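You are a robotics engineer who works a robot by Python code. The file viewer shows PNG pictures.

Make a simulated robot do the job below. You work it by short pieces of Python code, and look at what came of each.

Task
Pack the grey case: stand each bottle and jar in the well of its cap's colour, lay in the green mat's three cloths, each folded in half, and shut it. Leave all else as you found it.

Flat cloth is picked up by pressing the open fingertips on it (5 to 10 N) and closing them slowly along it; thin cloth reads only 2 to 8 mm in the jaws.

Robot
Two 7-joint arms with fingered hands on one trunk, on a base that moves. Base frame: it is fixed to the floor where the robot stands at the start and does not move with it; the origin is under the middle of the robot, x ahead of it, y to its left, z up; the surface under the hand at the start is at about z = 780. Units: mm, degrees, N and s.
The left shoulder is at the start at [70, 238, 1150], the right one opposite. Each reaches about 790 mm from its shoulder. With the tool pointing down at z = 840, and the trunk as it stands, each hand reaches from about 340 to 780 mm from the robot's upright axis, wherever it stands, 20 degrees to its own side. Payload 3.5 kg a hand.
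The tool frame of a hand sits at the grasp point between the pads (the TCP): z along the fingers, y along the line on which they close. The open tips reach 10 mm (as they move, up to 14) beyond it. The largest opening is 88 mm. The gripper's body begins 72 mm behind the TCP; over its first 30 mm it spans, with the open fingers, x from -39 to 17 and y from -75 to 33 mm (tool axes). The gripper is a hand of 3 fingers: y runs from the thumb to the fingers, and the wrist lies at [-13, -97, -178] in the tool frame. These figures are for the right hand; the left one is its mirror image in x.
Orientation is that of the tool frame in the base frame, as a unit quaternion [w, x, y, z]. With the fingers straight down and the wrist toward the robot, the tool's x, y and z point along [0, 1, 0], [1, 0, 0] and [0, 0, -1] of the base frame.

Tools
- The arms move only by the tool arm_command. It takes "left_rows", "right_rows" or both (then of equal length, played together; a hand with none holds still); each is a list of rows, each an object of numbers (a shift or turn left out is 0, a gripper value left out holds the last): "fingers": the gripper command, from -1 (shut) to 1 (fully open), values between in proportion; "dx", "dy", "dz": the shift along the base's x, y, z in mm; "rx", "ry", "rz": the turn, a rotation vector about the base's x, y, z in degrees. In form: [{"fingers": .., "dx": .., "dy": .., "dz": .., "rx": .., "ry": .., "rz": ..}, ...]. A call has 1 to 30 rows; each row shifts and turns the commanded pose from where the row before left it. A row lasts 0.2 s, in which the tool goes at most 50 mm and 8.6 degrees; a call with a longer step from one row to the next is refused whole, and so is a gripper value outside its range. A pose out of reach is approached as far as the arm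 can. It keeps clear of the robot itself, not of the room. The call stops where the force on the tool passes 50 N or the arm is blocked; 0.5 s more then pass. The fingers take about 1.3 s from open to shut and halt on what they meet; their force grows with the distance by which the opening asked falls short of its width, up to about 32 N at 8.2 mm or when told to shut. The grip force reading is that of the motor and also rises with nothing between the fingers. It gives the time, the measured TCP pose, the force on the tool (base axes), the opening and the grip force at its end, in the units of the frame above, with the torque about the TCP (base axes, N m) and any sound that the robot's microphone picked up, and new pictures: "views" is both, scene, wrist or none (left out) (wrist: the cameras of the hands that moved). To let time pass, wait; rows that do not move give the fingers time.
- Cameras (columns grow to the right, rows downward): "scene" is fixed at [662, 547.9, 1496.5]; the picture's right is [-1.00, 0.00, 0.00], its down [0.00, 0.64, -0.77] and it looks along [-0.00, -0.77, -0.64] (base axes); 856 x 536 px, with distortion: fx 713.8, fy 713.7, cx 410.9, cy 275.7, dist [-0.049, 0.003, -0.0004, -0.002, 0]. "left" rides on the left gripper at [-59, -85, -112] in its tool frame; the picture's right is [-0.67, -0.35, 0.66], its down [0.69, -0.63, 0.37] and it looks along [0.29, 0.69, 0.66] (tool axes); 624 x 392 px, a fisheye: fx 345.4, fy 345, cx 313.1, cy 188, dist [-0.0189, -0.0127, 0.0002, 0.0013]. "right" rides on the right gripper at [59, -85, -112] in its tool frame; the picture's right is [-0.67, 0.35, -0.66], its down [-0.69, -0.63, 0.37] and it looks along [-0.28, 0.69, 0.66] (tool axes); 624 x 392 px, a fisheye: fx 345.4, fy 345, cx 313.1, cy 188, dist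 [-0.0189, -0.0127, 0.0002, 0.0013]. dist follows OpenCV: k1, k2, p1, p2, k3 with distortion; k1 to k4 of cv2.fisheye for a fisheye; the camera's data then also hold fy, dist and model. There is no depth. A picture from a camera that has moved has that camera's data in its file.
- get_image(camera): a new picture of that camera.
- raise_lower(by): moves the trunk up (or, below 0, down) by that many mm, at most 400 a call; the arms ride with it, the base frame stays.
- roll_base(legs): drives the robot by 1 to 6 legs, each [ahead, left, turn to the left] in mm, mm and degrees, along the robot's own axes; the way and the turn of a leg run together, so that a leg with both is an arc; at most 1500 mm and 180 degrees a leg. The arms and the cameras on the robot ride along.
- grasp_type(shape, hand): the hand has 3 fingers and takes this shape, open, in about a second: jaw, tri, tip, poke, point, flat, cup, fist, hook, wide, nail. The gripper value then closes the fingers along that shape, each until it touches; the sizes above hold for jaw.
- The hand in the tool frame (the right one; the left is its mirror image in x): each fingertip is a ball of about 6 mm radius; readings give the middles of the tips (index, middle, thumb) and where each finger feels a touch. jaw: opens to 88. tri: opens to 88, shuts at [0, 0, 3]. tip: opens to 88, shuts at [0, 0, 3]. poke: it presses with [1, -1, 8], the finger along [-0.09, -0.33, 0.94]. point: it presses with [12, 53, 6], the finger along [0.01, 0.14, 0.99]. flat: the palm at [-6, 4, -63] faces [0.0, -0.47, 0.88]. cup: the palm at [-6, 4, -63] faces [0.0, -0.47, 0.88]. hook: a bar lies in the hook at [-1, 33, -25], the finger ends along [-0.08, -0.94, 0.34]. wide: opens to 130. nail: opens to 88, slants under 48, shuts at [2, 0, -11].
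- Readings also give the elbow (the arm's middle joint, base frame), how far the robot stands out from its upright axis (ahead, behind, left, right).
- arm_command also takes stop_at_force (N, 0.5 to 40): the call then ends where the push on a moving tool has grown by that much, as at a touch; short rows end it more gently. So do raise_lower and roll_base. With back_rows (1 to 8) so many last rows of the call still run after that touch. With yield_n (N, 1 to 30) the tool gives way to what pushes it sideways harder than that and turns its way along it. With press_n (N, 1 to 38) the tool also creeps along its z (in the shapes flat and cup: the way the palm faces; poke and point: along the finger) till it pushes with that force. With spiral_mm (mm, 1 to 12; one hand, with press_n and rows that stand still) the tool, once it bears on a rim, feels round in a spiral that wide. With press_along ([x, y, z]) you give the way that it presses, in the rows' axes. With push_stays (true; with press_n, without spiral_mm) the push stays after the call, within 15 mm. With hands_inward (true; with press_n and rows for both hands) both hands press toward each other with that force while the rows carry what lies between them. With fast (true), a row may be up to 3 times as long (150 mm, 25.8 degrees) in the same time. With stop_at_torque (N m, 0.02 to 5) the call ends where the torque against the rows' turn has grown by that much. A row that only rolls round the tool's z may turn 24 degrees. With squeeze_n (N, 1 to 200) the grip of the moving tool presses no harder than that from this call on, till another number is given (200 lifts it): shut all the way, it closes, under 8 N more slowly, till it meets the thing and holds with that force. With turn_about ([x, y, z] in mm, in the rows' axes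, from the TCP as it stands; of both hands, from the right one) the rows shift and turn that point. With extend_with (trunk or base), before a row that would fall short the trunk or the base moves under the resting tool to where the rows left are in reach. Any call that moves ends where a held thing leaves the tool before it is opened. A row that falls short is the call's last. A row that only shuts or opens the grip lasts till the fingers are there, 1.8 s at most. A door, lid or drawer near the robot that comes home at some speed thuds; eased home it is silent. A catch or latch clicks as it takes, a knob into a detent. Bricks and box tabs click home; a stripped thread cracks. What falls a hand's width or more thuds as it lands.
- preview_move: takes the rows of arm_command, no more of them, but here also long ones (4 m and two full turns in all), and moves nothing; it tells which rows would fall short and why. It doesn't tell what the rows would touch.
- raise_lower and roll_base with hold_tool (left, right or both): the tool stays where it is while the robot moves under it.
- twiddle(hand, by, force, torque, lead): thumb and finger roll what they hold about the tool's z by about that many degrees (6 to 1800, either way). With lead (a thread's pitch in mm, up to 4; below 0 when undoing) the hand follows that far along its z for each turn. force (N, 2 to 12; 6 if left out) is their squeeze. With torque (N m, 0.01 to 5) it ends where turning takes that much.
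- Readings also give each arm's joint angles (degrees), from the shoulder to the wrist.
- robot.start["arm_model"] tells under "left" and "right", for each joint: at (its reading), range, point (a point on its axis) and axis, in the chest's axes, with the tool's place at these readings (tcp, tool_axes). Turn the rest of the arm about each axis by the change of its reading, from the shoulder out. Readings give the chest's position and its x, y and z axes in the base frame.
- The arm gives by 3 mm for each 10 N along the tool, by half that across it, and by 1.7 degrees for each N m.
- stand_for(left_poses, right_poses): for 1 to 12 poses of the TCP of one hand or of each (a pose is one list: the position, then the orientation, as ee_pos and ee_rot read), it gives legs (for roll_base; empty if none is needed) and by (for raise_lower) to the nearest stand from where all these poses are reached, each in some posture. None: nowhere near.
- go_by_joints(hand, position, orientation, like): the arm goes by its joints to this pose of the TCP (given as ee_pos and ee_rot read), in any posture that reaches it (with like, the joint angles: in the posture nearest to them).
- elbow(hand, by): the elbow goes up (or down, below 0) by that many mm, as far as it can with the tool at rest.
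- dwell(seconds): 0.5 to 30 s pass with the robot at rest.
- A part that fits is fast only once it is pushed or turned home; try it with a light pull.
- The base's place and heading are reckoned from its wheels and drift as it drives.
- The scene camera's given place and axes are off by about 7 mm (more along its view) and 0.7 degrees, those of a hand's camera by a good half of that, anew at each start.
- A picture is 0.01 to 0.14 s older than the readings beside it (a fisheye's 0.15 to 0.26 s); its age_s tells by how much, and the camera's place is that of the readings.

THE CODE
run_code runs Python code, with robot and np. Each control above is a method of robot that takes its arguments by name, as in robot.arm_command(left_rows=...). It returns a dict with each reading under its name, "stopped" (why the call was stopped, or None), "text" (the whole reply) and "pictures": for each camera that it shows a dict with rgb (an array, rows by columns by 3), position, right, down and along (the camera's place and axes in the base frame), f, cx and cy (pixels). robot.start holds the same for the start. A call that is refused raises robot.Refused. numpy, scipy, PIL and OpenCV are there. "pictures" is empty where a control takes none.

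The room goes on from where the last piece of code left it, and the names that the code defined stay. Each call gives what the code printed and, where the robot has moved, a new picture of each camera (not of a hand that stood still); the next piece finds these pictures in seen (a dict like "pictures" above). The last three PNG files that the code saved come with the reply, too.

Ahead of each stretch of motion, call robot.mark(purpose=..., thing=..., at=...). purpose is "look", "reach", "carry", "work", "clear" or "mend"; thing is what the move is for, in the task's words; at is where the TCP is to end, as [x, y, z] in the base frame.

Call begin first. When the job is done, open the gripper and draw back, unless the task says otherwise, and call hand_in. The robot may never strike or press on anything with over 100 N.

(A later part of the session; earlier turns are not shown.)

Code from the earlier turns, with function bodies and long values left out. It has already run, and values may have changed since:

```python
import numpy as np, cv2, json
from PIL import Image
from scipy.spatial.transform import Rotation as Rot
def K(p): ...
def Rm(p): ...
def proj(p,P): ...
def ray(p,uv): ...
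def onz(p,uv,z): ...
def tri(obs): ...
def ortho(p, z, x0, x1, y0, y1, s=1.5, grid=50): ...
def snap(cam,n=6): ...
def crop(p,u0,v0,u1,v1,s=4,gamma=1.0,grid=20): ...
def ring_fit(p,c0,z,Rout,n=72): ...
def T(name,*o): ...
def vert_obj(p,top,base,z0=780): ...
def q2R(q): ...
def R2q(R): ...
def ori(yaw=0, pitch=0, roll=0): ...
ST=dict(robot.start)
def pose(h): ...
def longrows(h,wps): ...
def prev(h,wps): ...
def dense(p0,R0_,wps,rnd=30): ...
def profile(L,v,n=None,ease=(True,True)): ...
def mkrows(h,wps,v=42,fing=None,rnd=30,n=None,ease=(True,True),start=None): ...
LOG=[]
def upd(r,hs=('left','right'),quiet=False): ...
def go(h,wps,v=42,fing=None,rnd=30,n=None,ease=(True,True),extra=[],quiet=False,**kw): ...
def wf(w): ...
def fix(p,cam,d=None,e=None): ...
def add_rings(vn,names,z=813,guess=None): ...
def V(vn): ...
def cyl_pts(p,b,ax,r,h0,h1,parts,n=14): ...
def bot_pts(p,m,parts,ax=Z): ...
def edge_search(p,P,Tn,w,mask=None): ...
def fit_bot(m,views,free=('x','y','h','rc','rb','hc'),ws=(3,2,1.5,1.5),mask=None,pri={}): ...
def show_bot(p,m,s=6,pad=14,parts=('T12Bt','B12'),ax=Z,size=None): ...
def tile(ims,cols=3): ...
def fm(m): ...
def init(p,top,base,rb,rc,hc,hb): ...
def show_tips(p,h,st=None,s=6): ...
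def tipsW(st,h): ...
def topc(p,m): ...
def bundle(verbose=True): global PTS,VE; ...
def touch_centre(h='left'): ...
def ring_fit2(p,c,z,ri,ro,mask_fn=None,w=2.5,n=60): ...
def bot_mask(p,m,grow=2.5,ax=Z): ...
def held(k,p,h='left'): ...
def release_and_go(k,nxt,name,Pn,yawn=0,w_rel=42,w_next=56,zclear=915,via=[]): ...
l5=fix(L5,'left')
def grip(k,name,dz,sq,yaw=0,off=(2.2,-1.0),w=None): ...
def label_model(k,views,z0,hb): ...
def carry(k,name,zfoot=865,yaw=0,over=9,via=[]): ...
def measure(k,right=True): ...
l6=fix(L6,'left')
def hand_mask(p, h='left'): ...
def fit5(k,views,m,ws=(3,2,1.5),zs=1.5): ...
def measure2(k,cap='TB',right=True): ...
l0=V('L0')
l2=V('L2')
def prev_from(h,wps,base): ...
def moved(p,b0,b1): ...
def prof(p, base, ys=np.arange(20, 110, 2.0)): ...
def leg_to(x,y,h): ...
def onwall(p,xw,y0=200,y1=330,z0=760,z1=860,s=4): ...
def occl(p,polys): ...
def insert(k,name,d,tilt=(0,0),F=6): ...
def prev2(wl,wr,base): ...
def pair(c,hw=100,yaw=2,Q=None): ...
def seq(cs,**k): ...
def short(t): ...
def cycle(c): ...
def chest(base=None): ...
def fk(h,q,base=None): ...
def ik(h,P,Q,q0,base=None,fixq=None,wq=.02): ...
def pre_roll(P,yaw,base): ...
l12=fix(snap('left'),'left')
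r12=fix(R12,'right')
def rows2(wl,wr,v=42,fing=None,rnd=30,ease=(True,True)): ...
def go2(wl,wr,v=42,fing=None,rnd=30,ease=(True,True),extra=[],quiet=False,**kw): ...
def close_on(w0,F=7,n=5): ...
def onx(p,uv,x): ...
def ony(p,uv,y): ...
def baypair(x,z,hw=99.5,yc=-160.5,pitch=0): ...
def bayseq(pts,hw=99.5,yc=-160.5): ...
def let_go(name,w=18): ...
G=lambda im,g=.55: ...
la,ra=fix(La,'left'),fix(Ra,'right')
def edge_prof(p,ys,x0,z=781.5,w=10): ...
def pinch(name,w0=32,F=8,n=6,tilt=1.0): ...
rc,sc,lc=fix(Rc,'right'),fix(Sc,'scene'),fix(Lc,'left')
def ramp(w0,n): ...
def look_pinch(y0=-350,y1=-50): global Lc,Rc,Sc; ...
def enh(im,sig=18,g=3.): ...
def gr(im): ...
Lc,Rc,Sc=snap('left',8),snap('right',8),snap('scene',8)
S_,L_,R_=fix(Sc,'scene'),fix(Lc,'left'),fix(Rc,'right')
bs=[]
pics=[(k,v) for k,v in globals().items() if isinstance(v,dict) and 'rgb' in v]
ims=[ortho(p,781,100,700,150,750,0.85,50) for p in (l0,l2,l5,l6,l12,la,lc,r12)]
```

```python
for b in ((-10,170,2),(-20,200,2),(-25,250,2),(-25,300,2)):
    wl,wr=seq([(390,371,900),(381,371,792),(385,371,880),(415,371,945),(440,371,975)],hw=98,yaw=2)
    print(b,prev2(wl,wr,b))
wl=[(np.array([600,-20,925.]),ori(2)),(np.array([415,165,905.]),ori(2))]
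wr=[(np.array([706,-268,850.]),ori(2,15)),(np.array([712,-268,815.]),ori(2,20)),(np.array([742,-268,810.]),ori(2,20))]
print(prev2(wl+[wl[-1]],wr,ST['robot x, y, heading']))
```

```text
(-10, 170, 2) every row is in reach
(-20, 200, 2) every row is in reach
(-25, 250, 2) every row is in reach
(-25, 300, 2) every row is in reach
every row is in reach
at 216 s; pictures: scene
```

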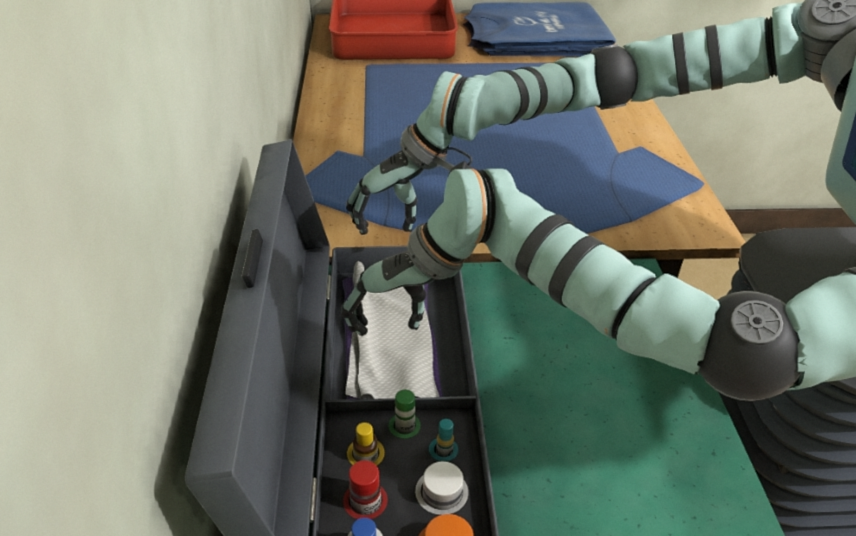

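```python
PB=(-20,200,2)
def at_base(wps,base):
    bx,by,bh=base; cx,cy,ch=ST['robot x, y, heading']; Rz=Rot.from_euler('z',ch-bh,degrees=True)
    return [(Rz.apply(np.array(P,float)-[bx,by,0])+[cx,cy,0],Rz*Q) for P,Q in wps]
pl,pr=seq([(388,371,895)],hw=98,yaw=2); pl=at_base(pl,PB); pr=at_base(pr,PB); print(pl[0][0],pr[0][0])
robot.mark(purpose='work',thing='white cloth',at=[742,-268,809])
wl=[(np.array([600,-30,925.]),ori(2)),pl[0]]
wr=[(np.array([704,-268,855.]),ori(2,14)),(np.array([712,-268,816.]),ori(2,20))]
a,b=rows2(wl,wr,v=40,rnd=30)
for x in a: x['fingers']=wf(54)
for x in b: x['fingers']=wf(4)
upd(robot.arm_command(left_rows=a,right_rows=b))
r=go('right',[(np.array([734,-268,813.]),ori(2,20)),(np.array([742,-268,808.]),ori(2,20))],v=5,rnd=5,ease=(False,False),stop_at_force=7)
Rc,Sc=snap('right',6),snap('scene',8)
crop(Sc,310,190,510,420,5,.7,10).save('b.png')
```

```text
[420.41136125 134.09948021 895.        ] [425.54204311 -61.83335549 895.        ]
left t 218.7 pos [419.3, 135.3, 895.8] roll,pitch,yaw [-0.1 -0.2  1.5] F [0.3, 1.0, 0.6] w 53.3 g 0.0 q [39.7, 80.6, -44.9, 139.0, 64.2, -85.3, 98.6] elb [174.0, 391.0, 1109.0]
right t 218.7 pos [711.6, -268.0, 816.2] roll,pitch,yaw [-0.1 20.   1.8] F [2.2, -1.0, -0.2] w 3.0 g 0.1 q [56.0, 31.2, -48.9, 69.6, 22.9, -54.9, 75.2] elb [329.0, -456.0, 989.0]
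  stopped: None {"left joints allow a turn about the tool's z of": [310.0, -40.0], "right joints allow a turn about the tool's z of": [80.0, -40.0]}
right t 220.6 pos [742.1, -268.3, 807.8] roll,pitch,yaw [ 0.4 19.8  2.2] F [-2.6, 0.8, -0.3] w 3.0 g 0.0 q [60.8, 27.4, -50.4, 56.0, 23.4, -45.5, 70.1] elb [344.0, -430.0, 1001.0]
  stopped: None {"right joints allow a turn about the tool's z of": [60.0, -30.0]}
at 221 s; pictures: scene, right, left, b.png
```

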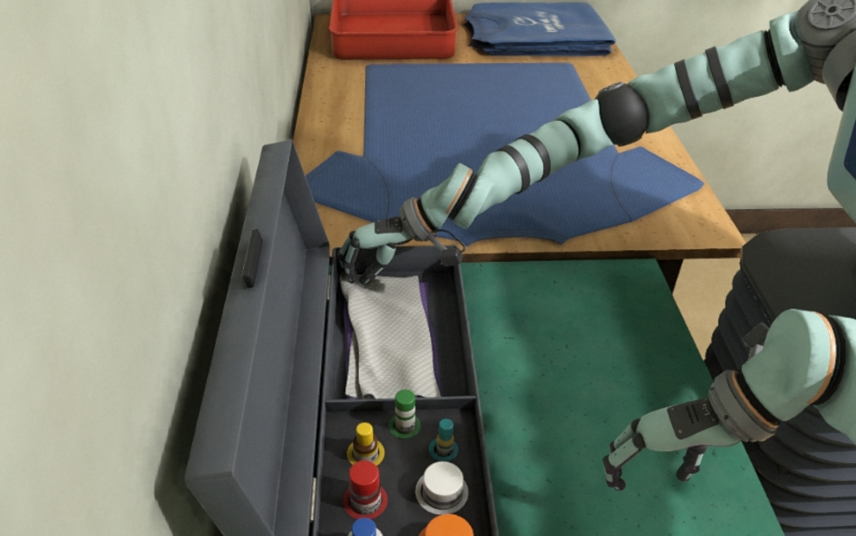

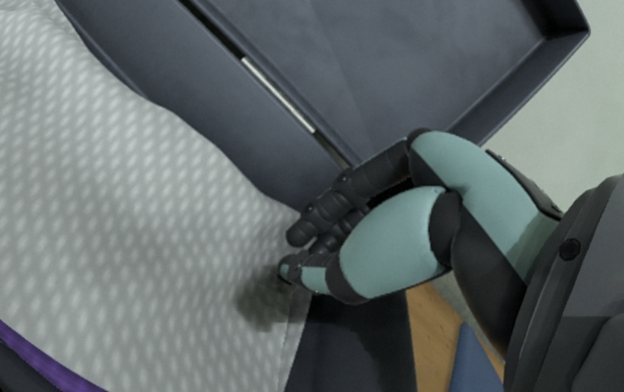

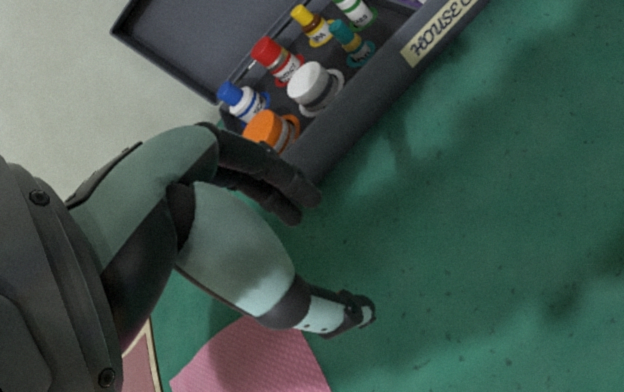

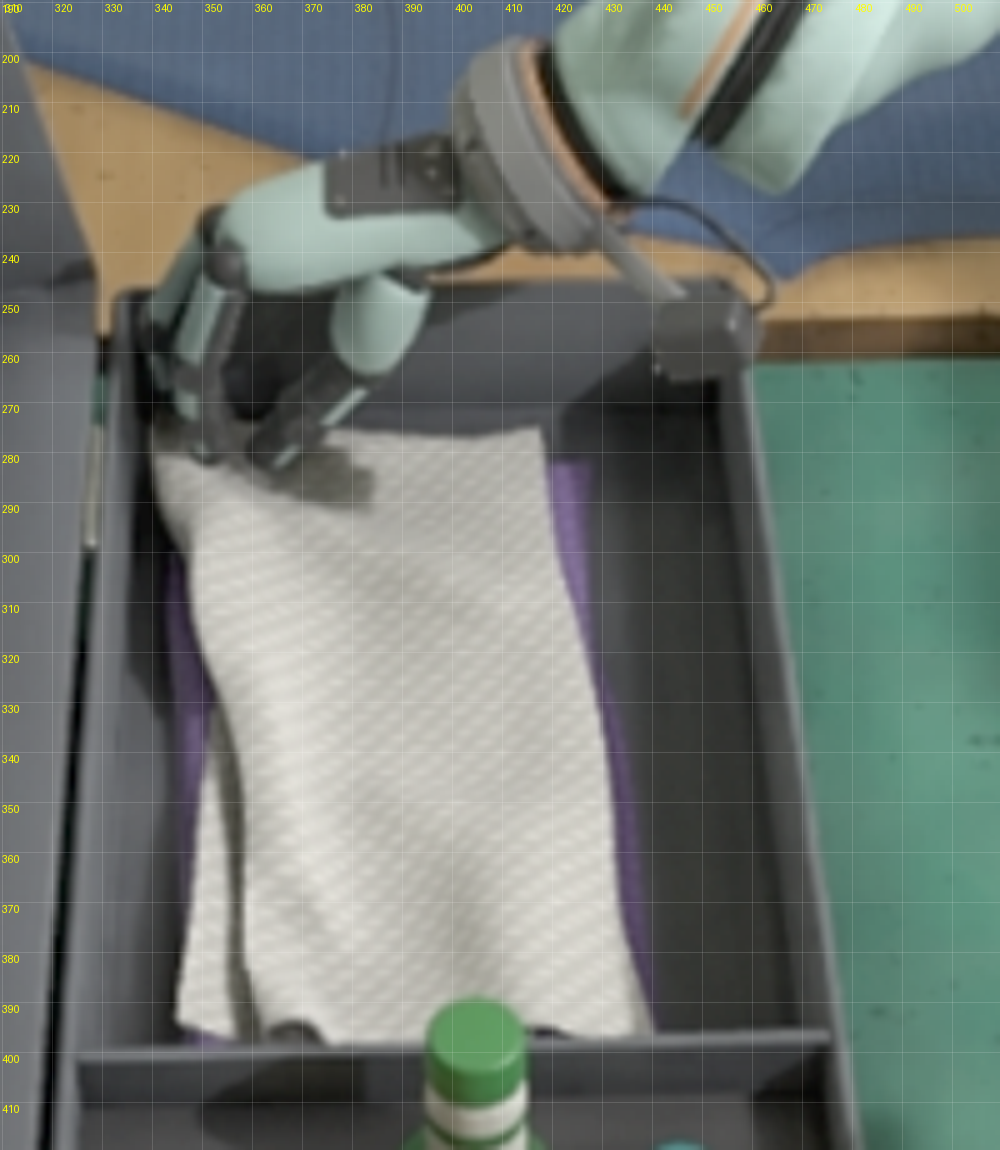

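```python
robot.mark(purpose='clear',thing='white cloth',at=[float(x) for x in pr[0][0]])
r=go('right',[(np.array([736,-268,850.]),ori(2,16)),(np.array([670,-235,905.]),ori(2,6)),pr[0]],v=42,rnd=35,fing=[wf(4),wf(54),wf(54)])
Sw=snap('scene',8)
crop(Sw,310,190,510,420,5,.7,10).save('b.png')
leg=leg_to(*PB); print(leg)
robot.mark(purpose='reach',thing='pink cloth',at=[385,469,895])
r=upd(robot.roll_base(legs=[leg]))
print(ST['robot x, y, heading'],ST['stands out'])
Lc,Rc=snap('left',8),snap('right',8)
L_,R_=fix(Lc,'left'),fix(Rc,'right')
tile([ortho(p,781.5,220,540,215,545,2.3,25) for p in (L_,R_)],2).save('a.png')
```

```text
right t 223.5 pos [425.2, -61.1, 895.2] roll,pitch,yaw [-0.2  0.2  1.5] F [-1.1, 0.6, -0.9] w 54.4 g 0.1 q [63.1, 12.5, -60.5, 110.6, 76.5, -144.5, 139.5] elb [342.0, -350.0, 986.0]
  stopped: None {"right joints allow a turn about the tool's z of": [10.0, -200.0]}
[-23.363986151445474, 332.2695265186229, 0.5]
left t 226.3 pos [386.0, 471.2, 895.5] roll,pitch,yaw [-0.1 -0.2  1.5] F [-0.7, 1.1, 0.1] w 53.3 g 0.2 q [39.8, 80.3, -45.0, 138.9, 64.3, -85.6, 98.6] elb [142.0, 726.0, 1108.0]
right t 226.3 pos [392.0, 274.8, 895.2] roll,pitch,yaw [-0.2  0.1  1.5] F [-2.1, 1.6, -0.7] w 54.4 g 0.1 q [63.0, 12.5, -60.4, 110.6, 76.5, -144.4, 139.4] elb [308.0, -14.0, 985.0]
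  stopped: None {}
[-15.5, 202.9, 1.5] [470.0, 250.0, 580.0, 310.0]
at 226 s; pictures: scene, right, left, b.png, a.png
```

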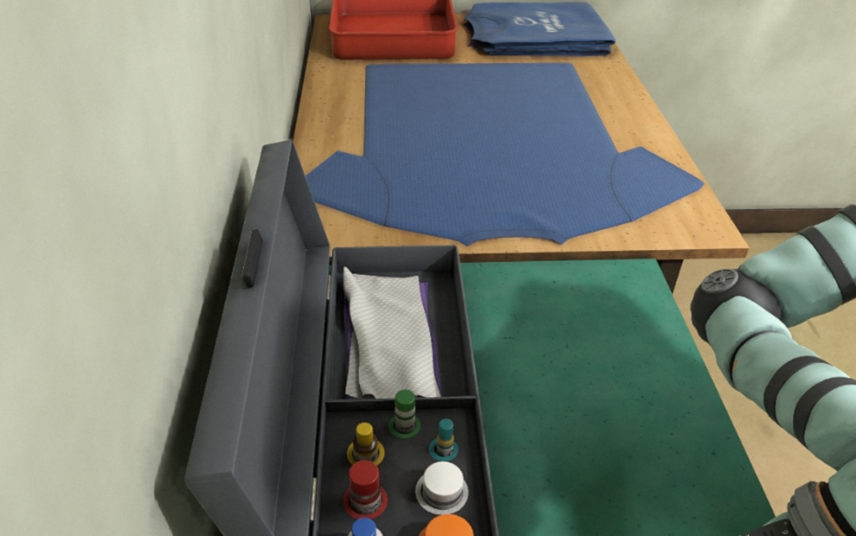

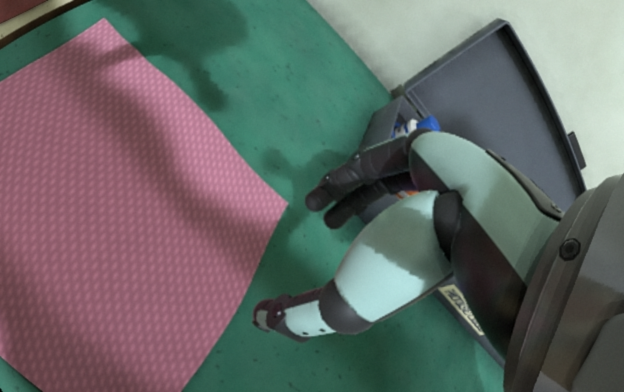

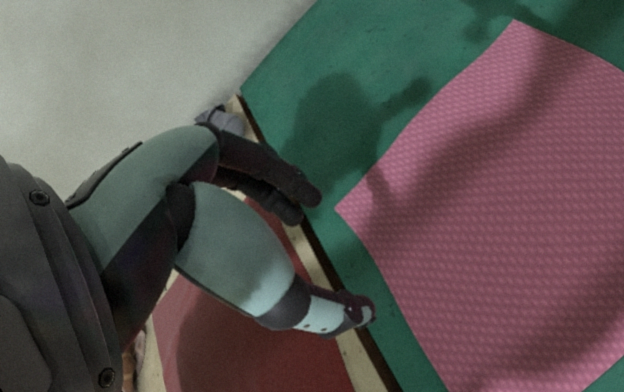

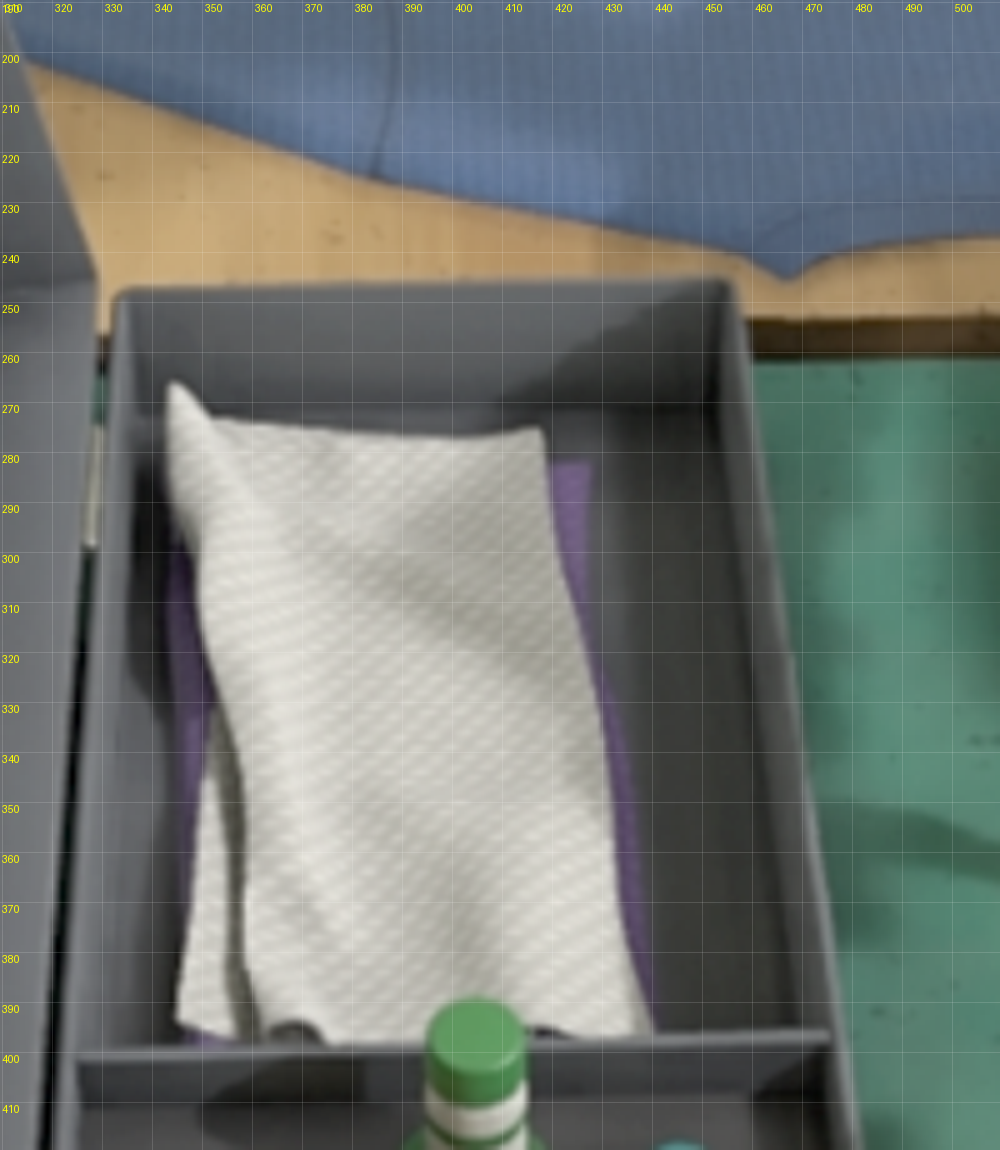

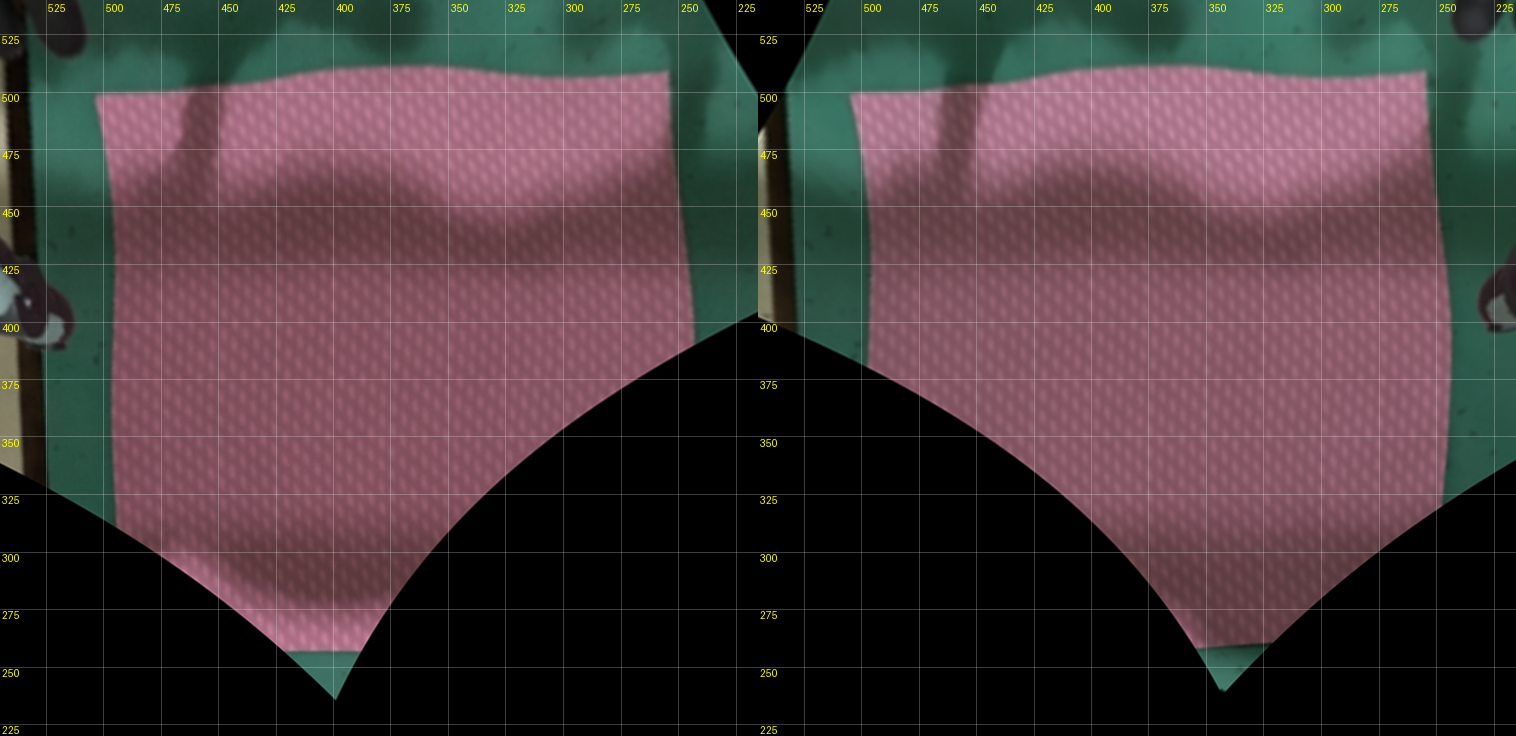

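```python
Lp0,Rp0=L_,R_
robot.mark(purpose='reach',thing='pink cloth',at=[377,469,790])
r=go2([(np.array([377,469,793.]),ori(1.7))],[(np.array([383,272,793.]),ori(1.7))],v=30)
rows=[dict(dz=0.)]*5+[dict(fingers=-1.)]
r=upd(robot.arm_command(left_rows=rows,right_rows=rows,press_n=8,squeeze_n=25))
print(ST['left_fingertips'],ST['right_fingertips'])
Lc,Rc=snap('left',8),snap('right',8)
L_,R_=fix(Lc,'left'),fix(Rc,'right')
tile([ortho(p,781.5,220,540,215,545,2.3,25) for p in (L_,R_)],2).save('a.png')
tile([crop(Lc,220,130,480,340,3,.8,0),crop(Rc,146,130,406,340,3,.8,0)]).save('b.png')
```

```text
left t 228.3 pos [378.6, 467.2, 793.1] roll,pitch,yaw [-0.2 -0.3  1.5] F [-0.4, 2.6, -0.9] w 53.3 g 0.0 q [28.9, 69.6, -51.4, 129.9, 42.4, -78.4, 96.3] elb [128.0, 712.0, 1038.0]
right t 228.3 pos [382.3, 271.7, 793.0] roll,pitch,yaw [-0.2  0.1  1.5] F [-1.1, 0.1, -1.8] w 54.4 g 0.1 q [57.2, 14.3, -72.8, 103.6, 54.4, -121.0, 130.4] elb [287.0, -31.0, 958.0]
  stopped: None {"left joints allow a turn about the tool's z of": [50.0, -50.0], "right joints allow a turn about the tool's z of": [40.0, -80.0]}
left t 230.0 pos [379.0, 467.5, 790.4] roll,pitch,yaw [-0.   0.3  1.5] F [0.6, 2.2, 7.5] w 47.0 g 0.0 q [28.4, 69.1, -51.5, 129.4, 40.8, -78.0, 96.2] elb [127.0, 711.0, 1035.0]
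right t 230.0 pos [383.0, 271.7, 790.6] roll,pitch,yaw [-0.2  0.3  1.3] F [-0.2, 0.9, 9.5] w 52.2 g 0.0 q [57.1, 14.2, -73.0, 103.0, 53.6, -120.0, 130.0] elb [287.0, -31.0, 957.0]
  stopped: None {'left_mean force': [0.59, 2.6, 6.6], 'right_mean force': [-1.24, 0.61, 7.56], "left joints allow a turn about the tool's z of": [50.0, -60.0], "right joints allow a turn about the tool's z of": [40.0, -80.0]}
[[-5.4, 24.4, 2.8], [10.6, 32.4, 2.6], [0.2, -31.7, 2.4]] [[5.3, 28.9, 4.6], [-8.9, 33.1, 3.2], [0.4, -33.2, 2.8]]
at 230 s; pictures: scene, right, left, a.png, b.png
```

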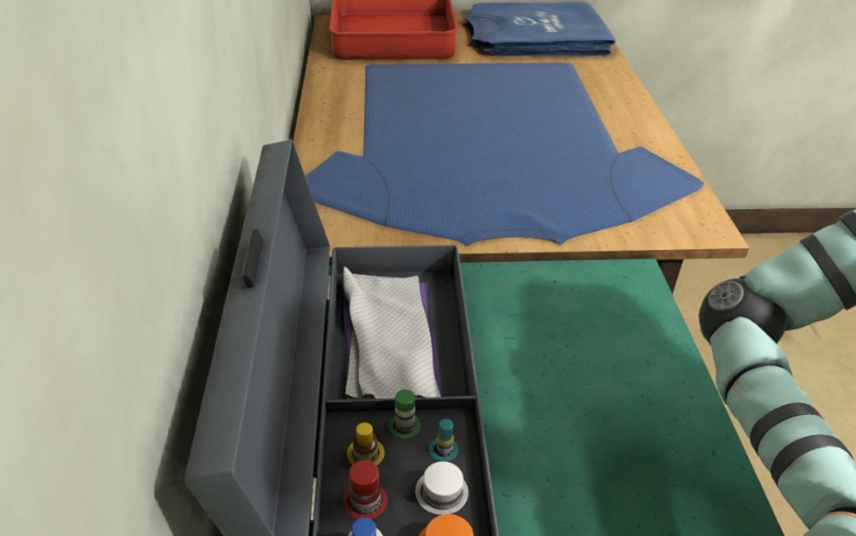

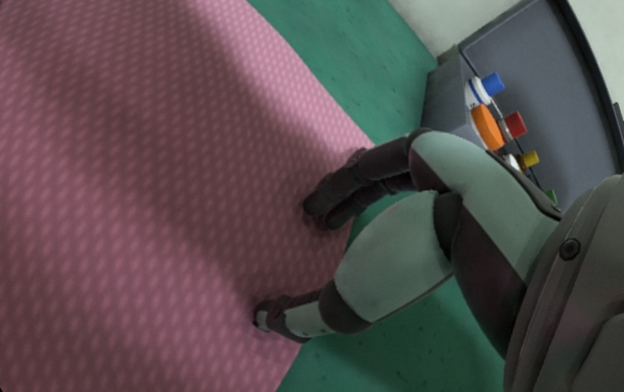

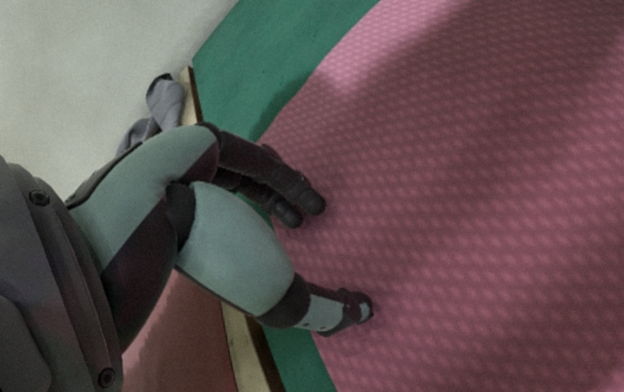

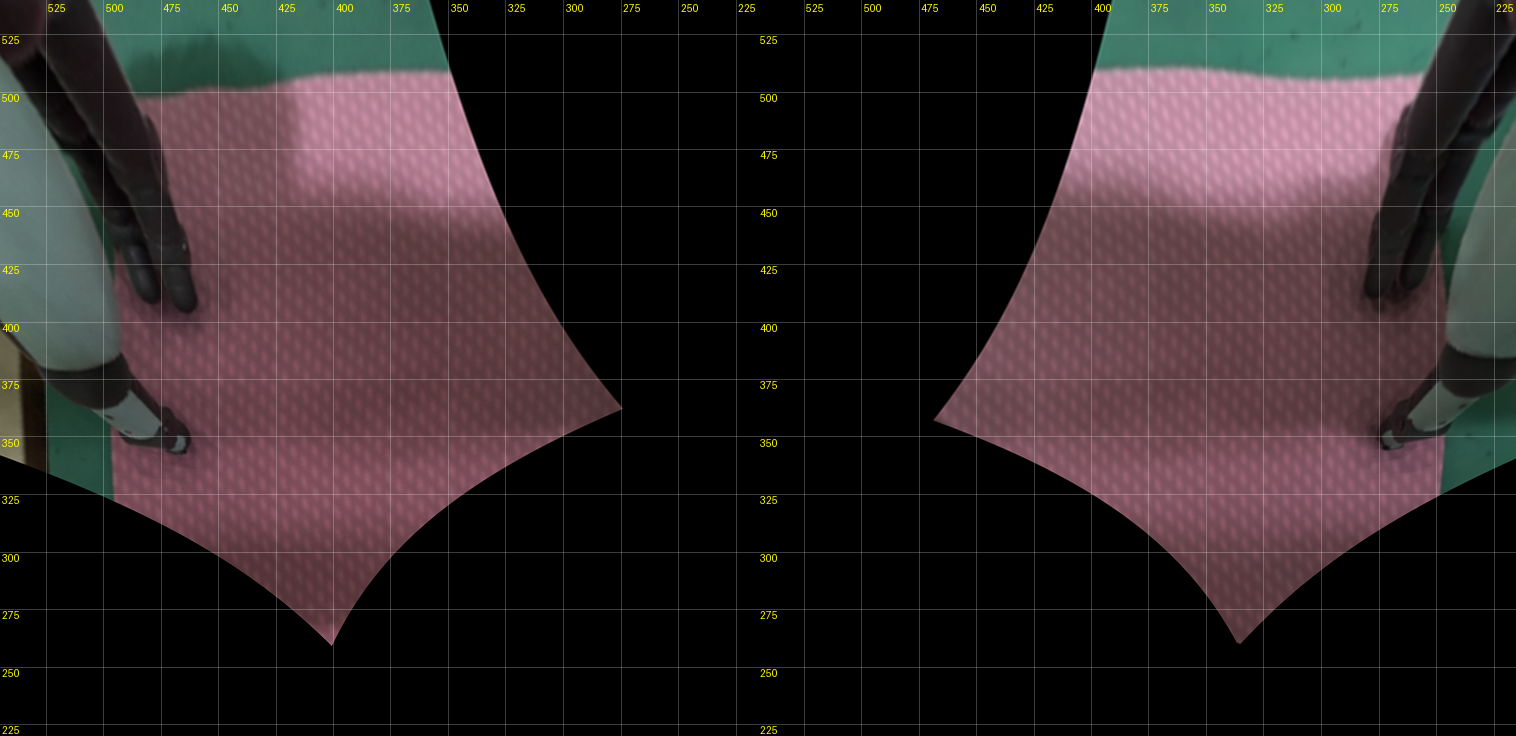

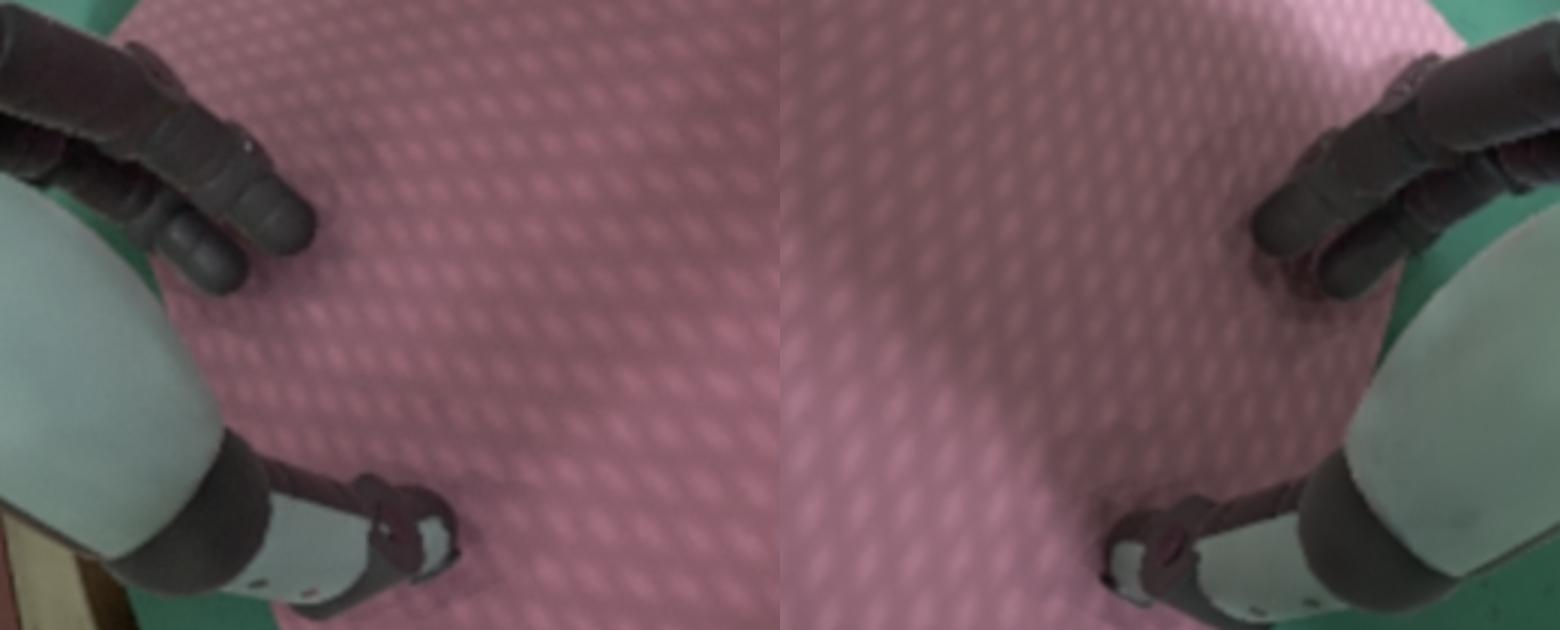

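```python
print(ST['text'])
g=robot.get_image(camera='left'); print(g['text'])
```

```text
t: 230.0
left_ee_pos: [379.0, 467.5, 790.4]
left_ee_rot: [0.002, 0.698, 0.716, 0.002]
left_force: [0.6, 2.2, 7.5]
left_mean force: [0.59, 2.6, 6.6]
left_torque: [-0.09, -0.01, -0.07]
left_width: 47.0
left_gripper_force: 0.0
left_shape: jaw
left_fingertips: [[-5.4, 24.4, 2.8], [10.6, 32.4, 2.6], [0.2, -31.7, 2.4]]
left_joint angles: [28.4, 69.1, -51.5, 129.4, 40.8, -78.0, 96.2]
left_elbow: [127.0, 711.0, 1035.0]
right_ee_pos: [383.0, 271.7, 790.6]
right_ee_rot: [0.003, 0.699, 0.715, 0.001]
right_force: [-0.2, 0.9, 9.5]
right_mean force: [-1.24, 0.61, 7.56]
right_torque: [-0.08, -0.24, -0.08]
right_width: 52.2
right_gripper_force: 0.0
right_shape: jaw
right_fingertips: [[5.3, 28.9, 4.6], [-8.9, 33.1, 3.2], [0.4, -33.2, 2.8]]
right_joint angles: [57.1, 14.2, -73.0, 103.0, 53.6, -120.0, 130.0]
right_elbow: [287.0, -31.0, 957.0]
left joints allow a turn about the tool's z of: [50.0, -60.0]
right joints allow a turn about the tool's z of: [40.0, -80.0]
trunk travel left (down, up): [-227.0, 228.0]
robot x, y, heading: [-15.4, 202.8, 1.5]
stands out: [460.0, 250.0, 570.0, 320.0]
chest position: [-6.5, 205.2, 1149.9]
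chest axes: [[0.99, 0.0251, -0.1389], [-0.0255, 0.9997, -0.0008], [0.1388, 0.0044, 0.9903]]
taken
at 230 s; pictures: none, as the robot has not moved
```

```python
rows=[dict(fingers=-1.)]*7
r=upd(robot.arm_command(left_rows=rows,right_rows=rows,press_n=8))
print(ST['left_fingertips'],ST['right_fingertips'])
Lc,Rc=snap('left',8),snap('right',8)
L_,R_=fix(Lc,'left'),fix(Rc,'right')
tile([ortho(p,781.5,220,540,215,545,2.3,25) for p in (L_,R_)],2).save('a.png')
tile([crop(Lc,220,130,480,340,3,.8,0),crop(Rc,146,130,406,340,3,.8,0)]).save('b.png')
```

```text
left t 231.9 pos [379.1, 468.0, 788.6] roll,pitch,yaw [-0.1  0.2  1.5] F [1.9, 1.7, 2.8] w 25.5 g 24.3 q [28.2, 69.0, -51.5, 129.3, 40.7, -77.8, 96.2] elb [126.0, 711.0, 1034.0]
right t 231.9 pos [383.0, 273.8, 789.1] roll,pitch,yaw [-0.   0.2  1.5] F [-4.1, 6.4, 6.9] w 11.8 g 25.3 q [57.1, 14.0, -73.1, 102.8, 53.4, -119.7, 129.9] elb [287.0, -30.0, 957.0]
  stopped: None {'left_mean force': [0.72, 2.06, 7.13], 'right_mean force': [-0.35, 1.6, 6.32], "left joints allow a turn about the tool's z of": [50.0, -60.0], "right joints allow a turn about the tool's z of": [40.0, -80.0]}
[[-3.9, 6.4, 0.0], [9.4, 21.4, 1.2], [-1.2, -4.1, -1.9]] [[7.2, 2.9, 1.1], [-9.0, 7.6, -0.6], [1.9, -7.4, 0.8]]
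at 232 s; pictures: scene, right, left, a.png, b.png
```

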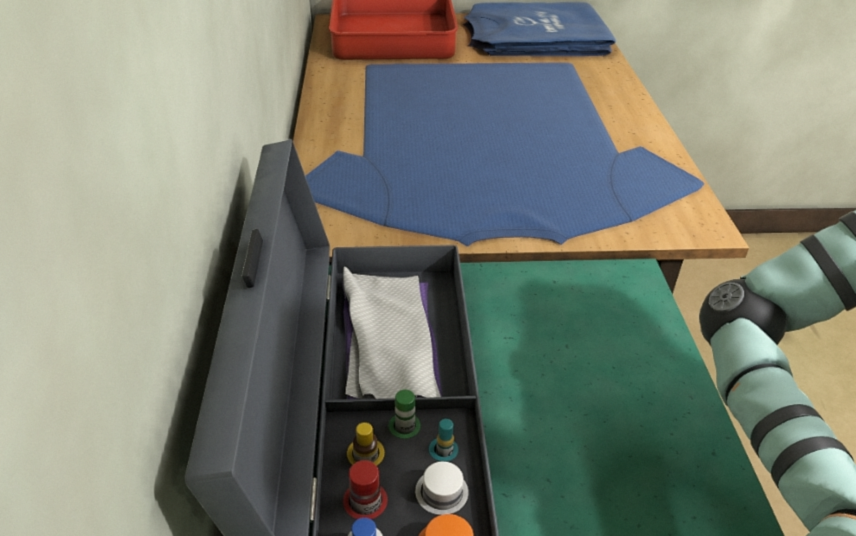

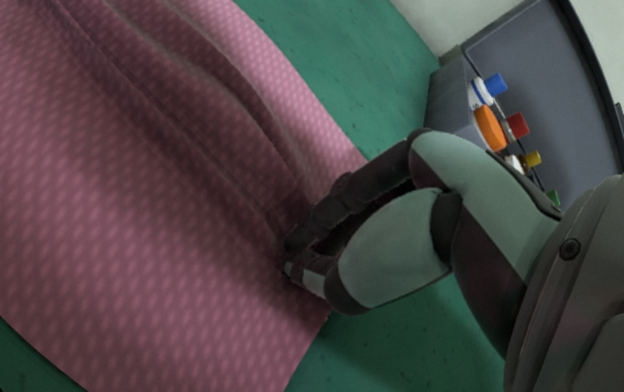

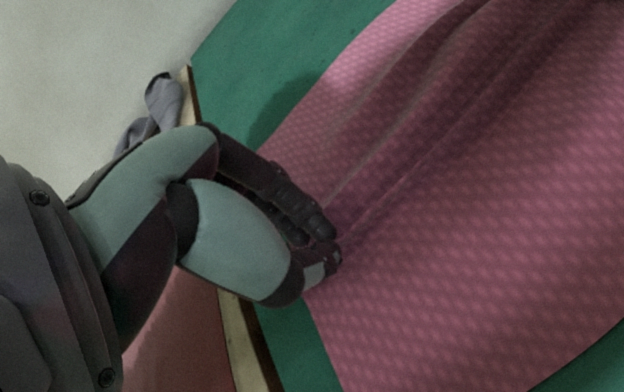

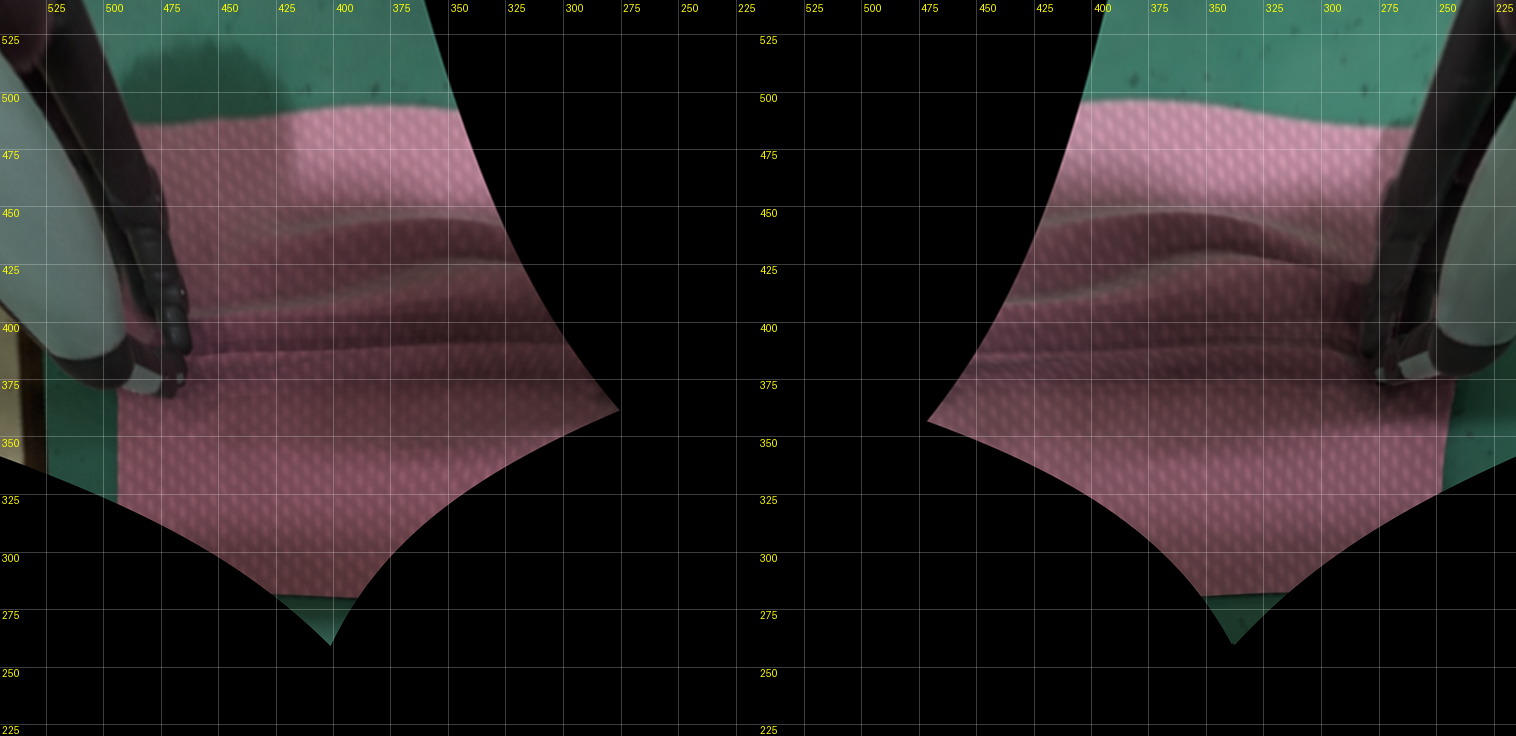

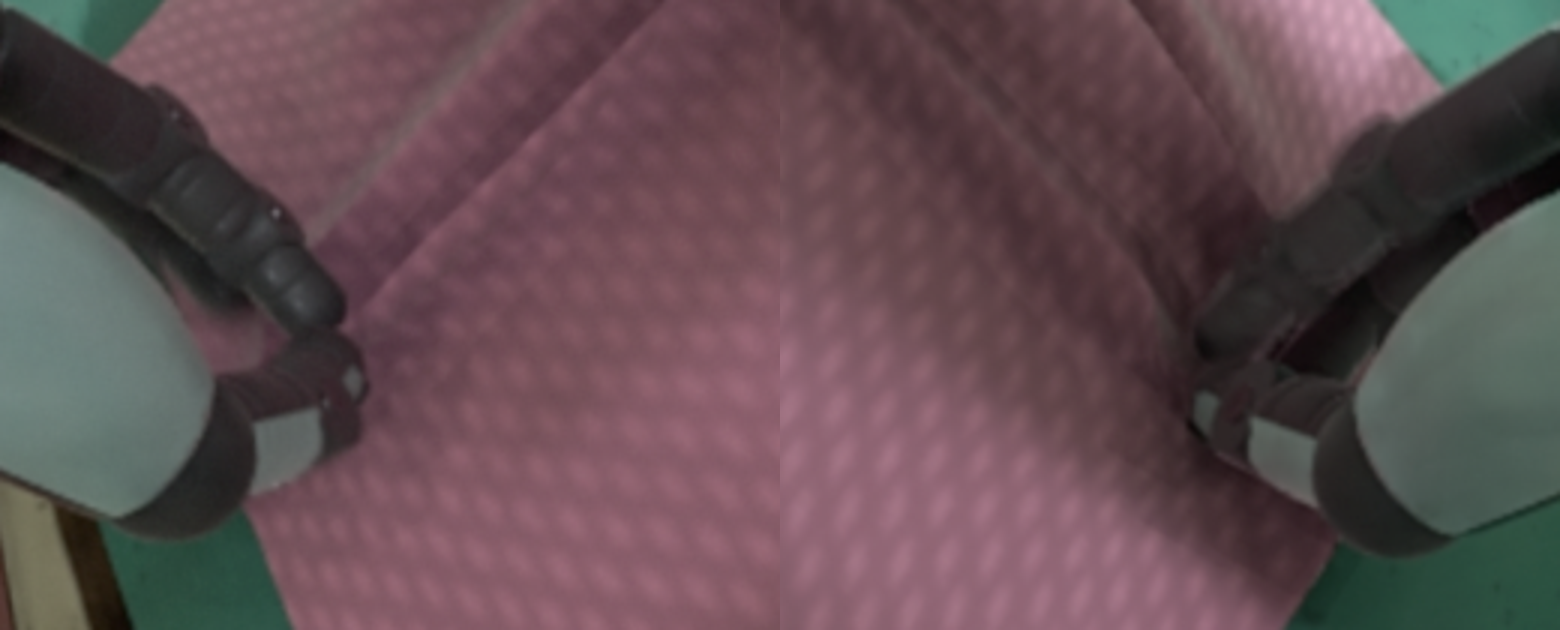

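```python
Lc,Rc=snap('left',16),snap('right',16)
tile([crop(Lc,255,180,375,310,6,.55,0),crop(Rc,250,180,370,310,6,.55,0)]).save('b.png')
for h,p in (('left',Lc),('right',Rc)): print(h,np.round(tipsW(ST,h),1),(proj(fix(p,h),tipsW(ST,h))-[255 if h=='left' else 250,180])*6)
```

```text
left [[385.6 464.3 788.6]
 [400.3 477.9 787.5]
 [375.  466.7 790.5]] [[414.88535724 334.80739947]
 [248.3733959  313.03287101]
 [427.10213016 453.82036081]]
right [[385.7 281.1 788. ]
 [390.8 265.  789.7]
 [375.6 275.5 788.3]] [[242.6545705  335.45019527]
 [421.76588686 418.48473722]
 [240.55254156 481.61987558]]
at 234 s; pictures: b.png
```

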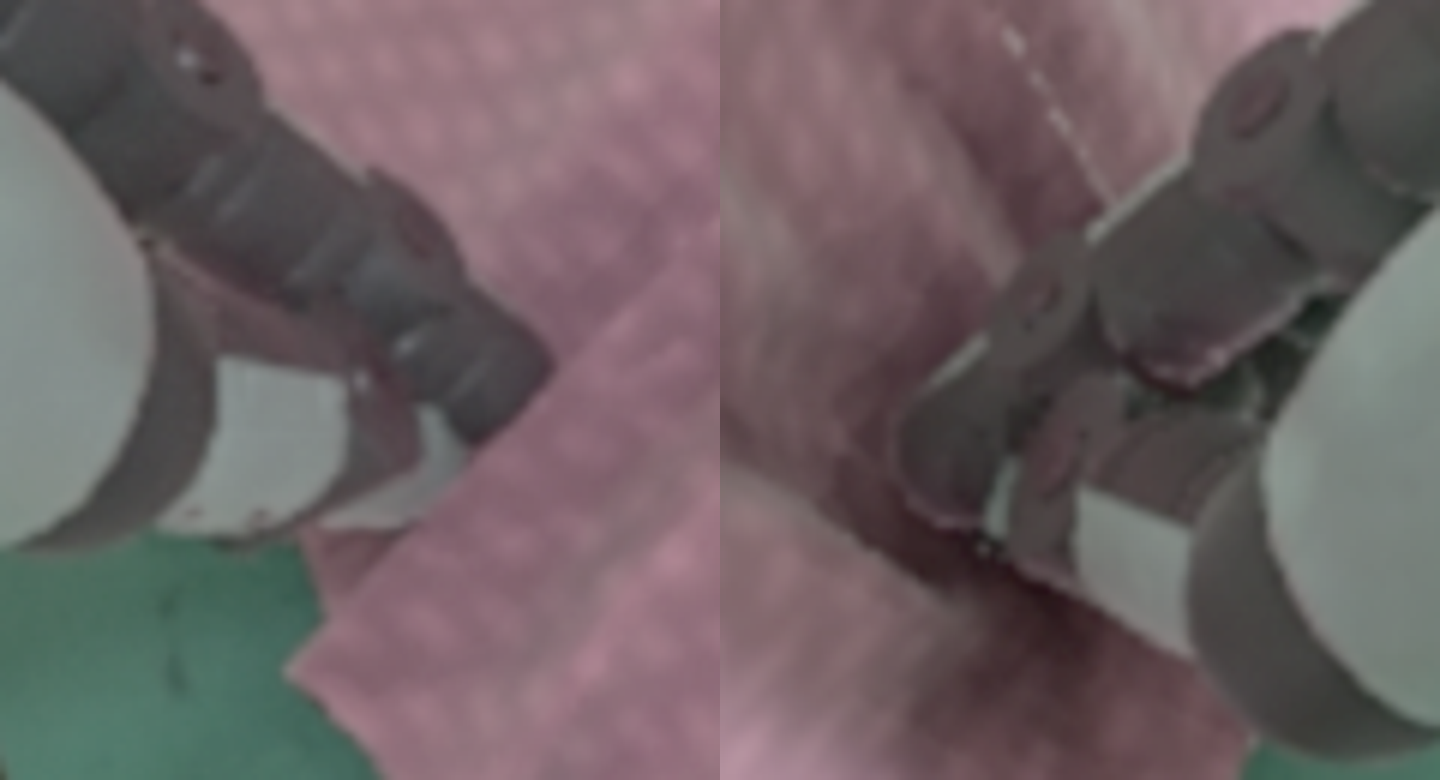

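```python
r=upd(robot.dwell(seconds=0.5))
print(ST['left_fingertips'],ST['right_fingertips'],ST.get('left_touch'),ST.get('right_touch'))
Lc,Rc=snap('left',12),snap('right',12)
L_,R_=fix(Lc,'left'),fix(Rc,'right')
tile([ortho(p,781.5,220,540,215,545,2.3,25) for p in (L_,R_)],2).save('a.png')
tile([crop(Lc,220,130,480,392,3,.6,0),crop(Rc,146,130,406,392,3,.6,0)]).save('b.png')
```

```text
left t 234.3 pos [379.0, 467.9, 790.3] roll,pitch,yaw [0.2 0.3 1.5] F [1.6, 1.6, 8.2] w 0.0 g 24.9 q [28.4, 69.1, -51.4, 129.3, 40.9, -77.9, 96.1] elb [126.0, 711.0, 1035.0]
right t 234.3 pos [382.7, 271.8, 789.6] roll,pitch,yaw [-0.2  0.2  1.5] F [-0.3, 1.1, 7.6] w 0.0 g 25.3 q [57.1, 14.2, -73.1, 102.9, 53.5, -119.9, 129.8] elb [287.0, -31.0, 957.0]
  stopped: None {'left_mean force': [2.1, 1.7, 8.31], 'right_mean force': [-0.16, 0.57, 7.33]}
[[-5.0, -4.6, 0.6], [8.5, 9.2, 2.8], [3.2, 7.0, -0.5]] [[5.3, -4.6, 1.7], [-8.1, 5.0, 0.9], [-0.8, -2.0, -0.9]] [None, None, [-4.0, -14.6, 10.3]] [None, [-9.4, 39.7, -14.5], None]
at 235 s; pictures: scene, right, left, a.png, b.png
```

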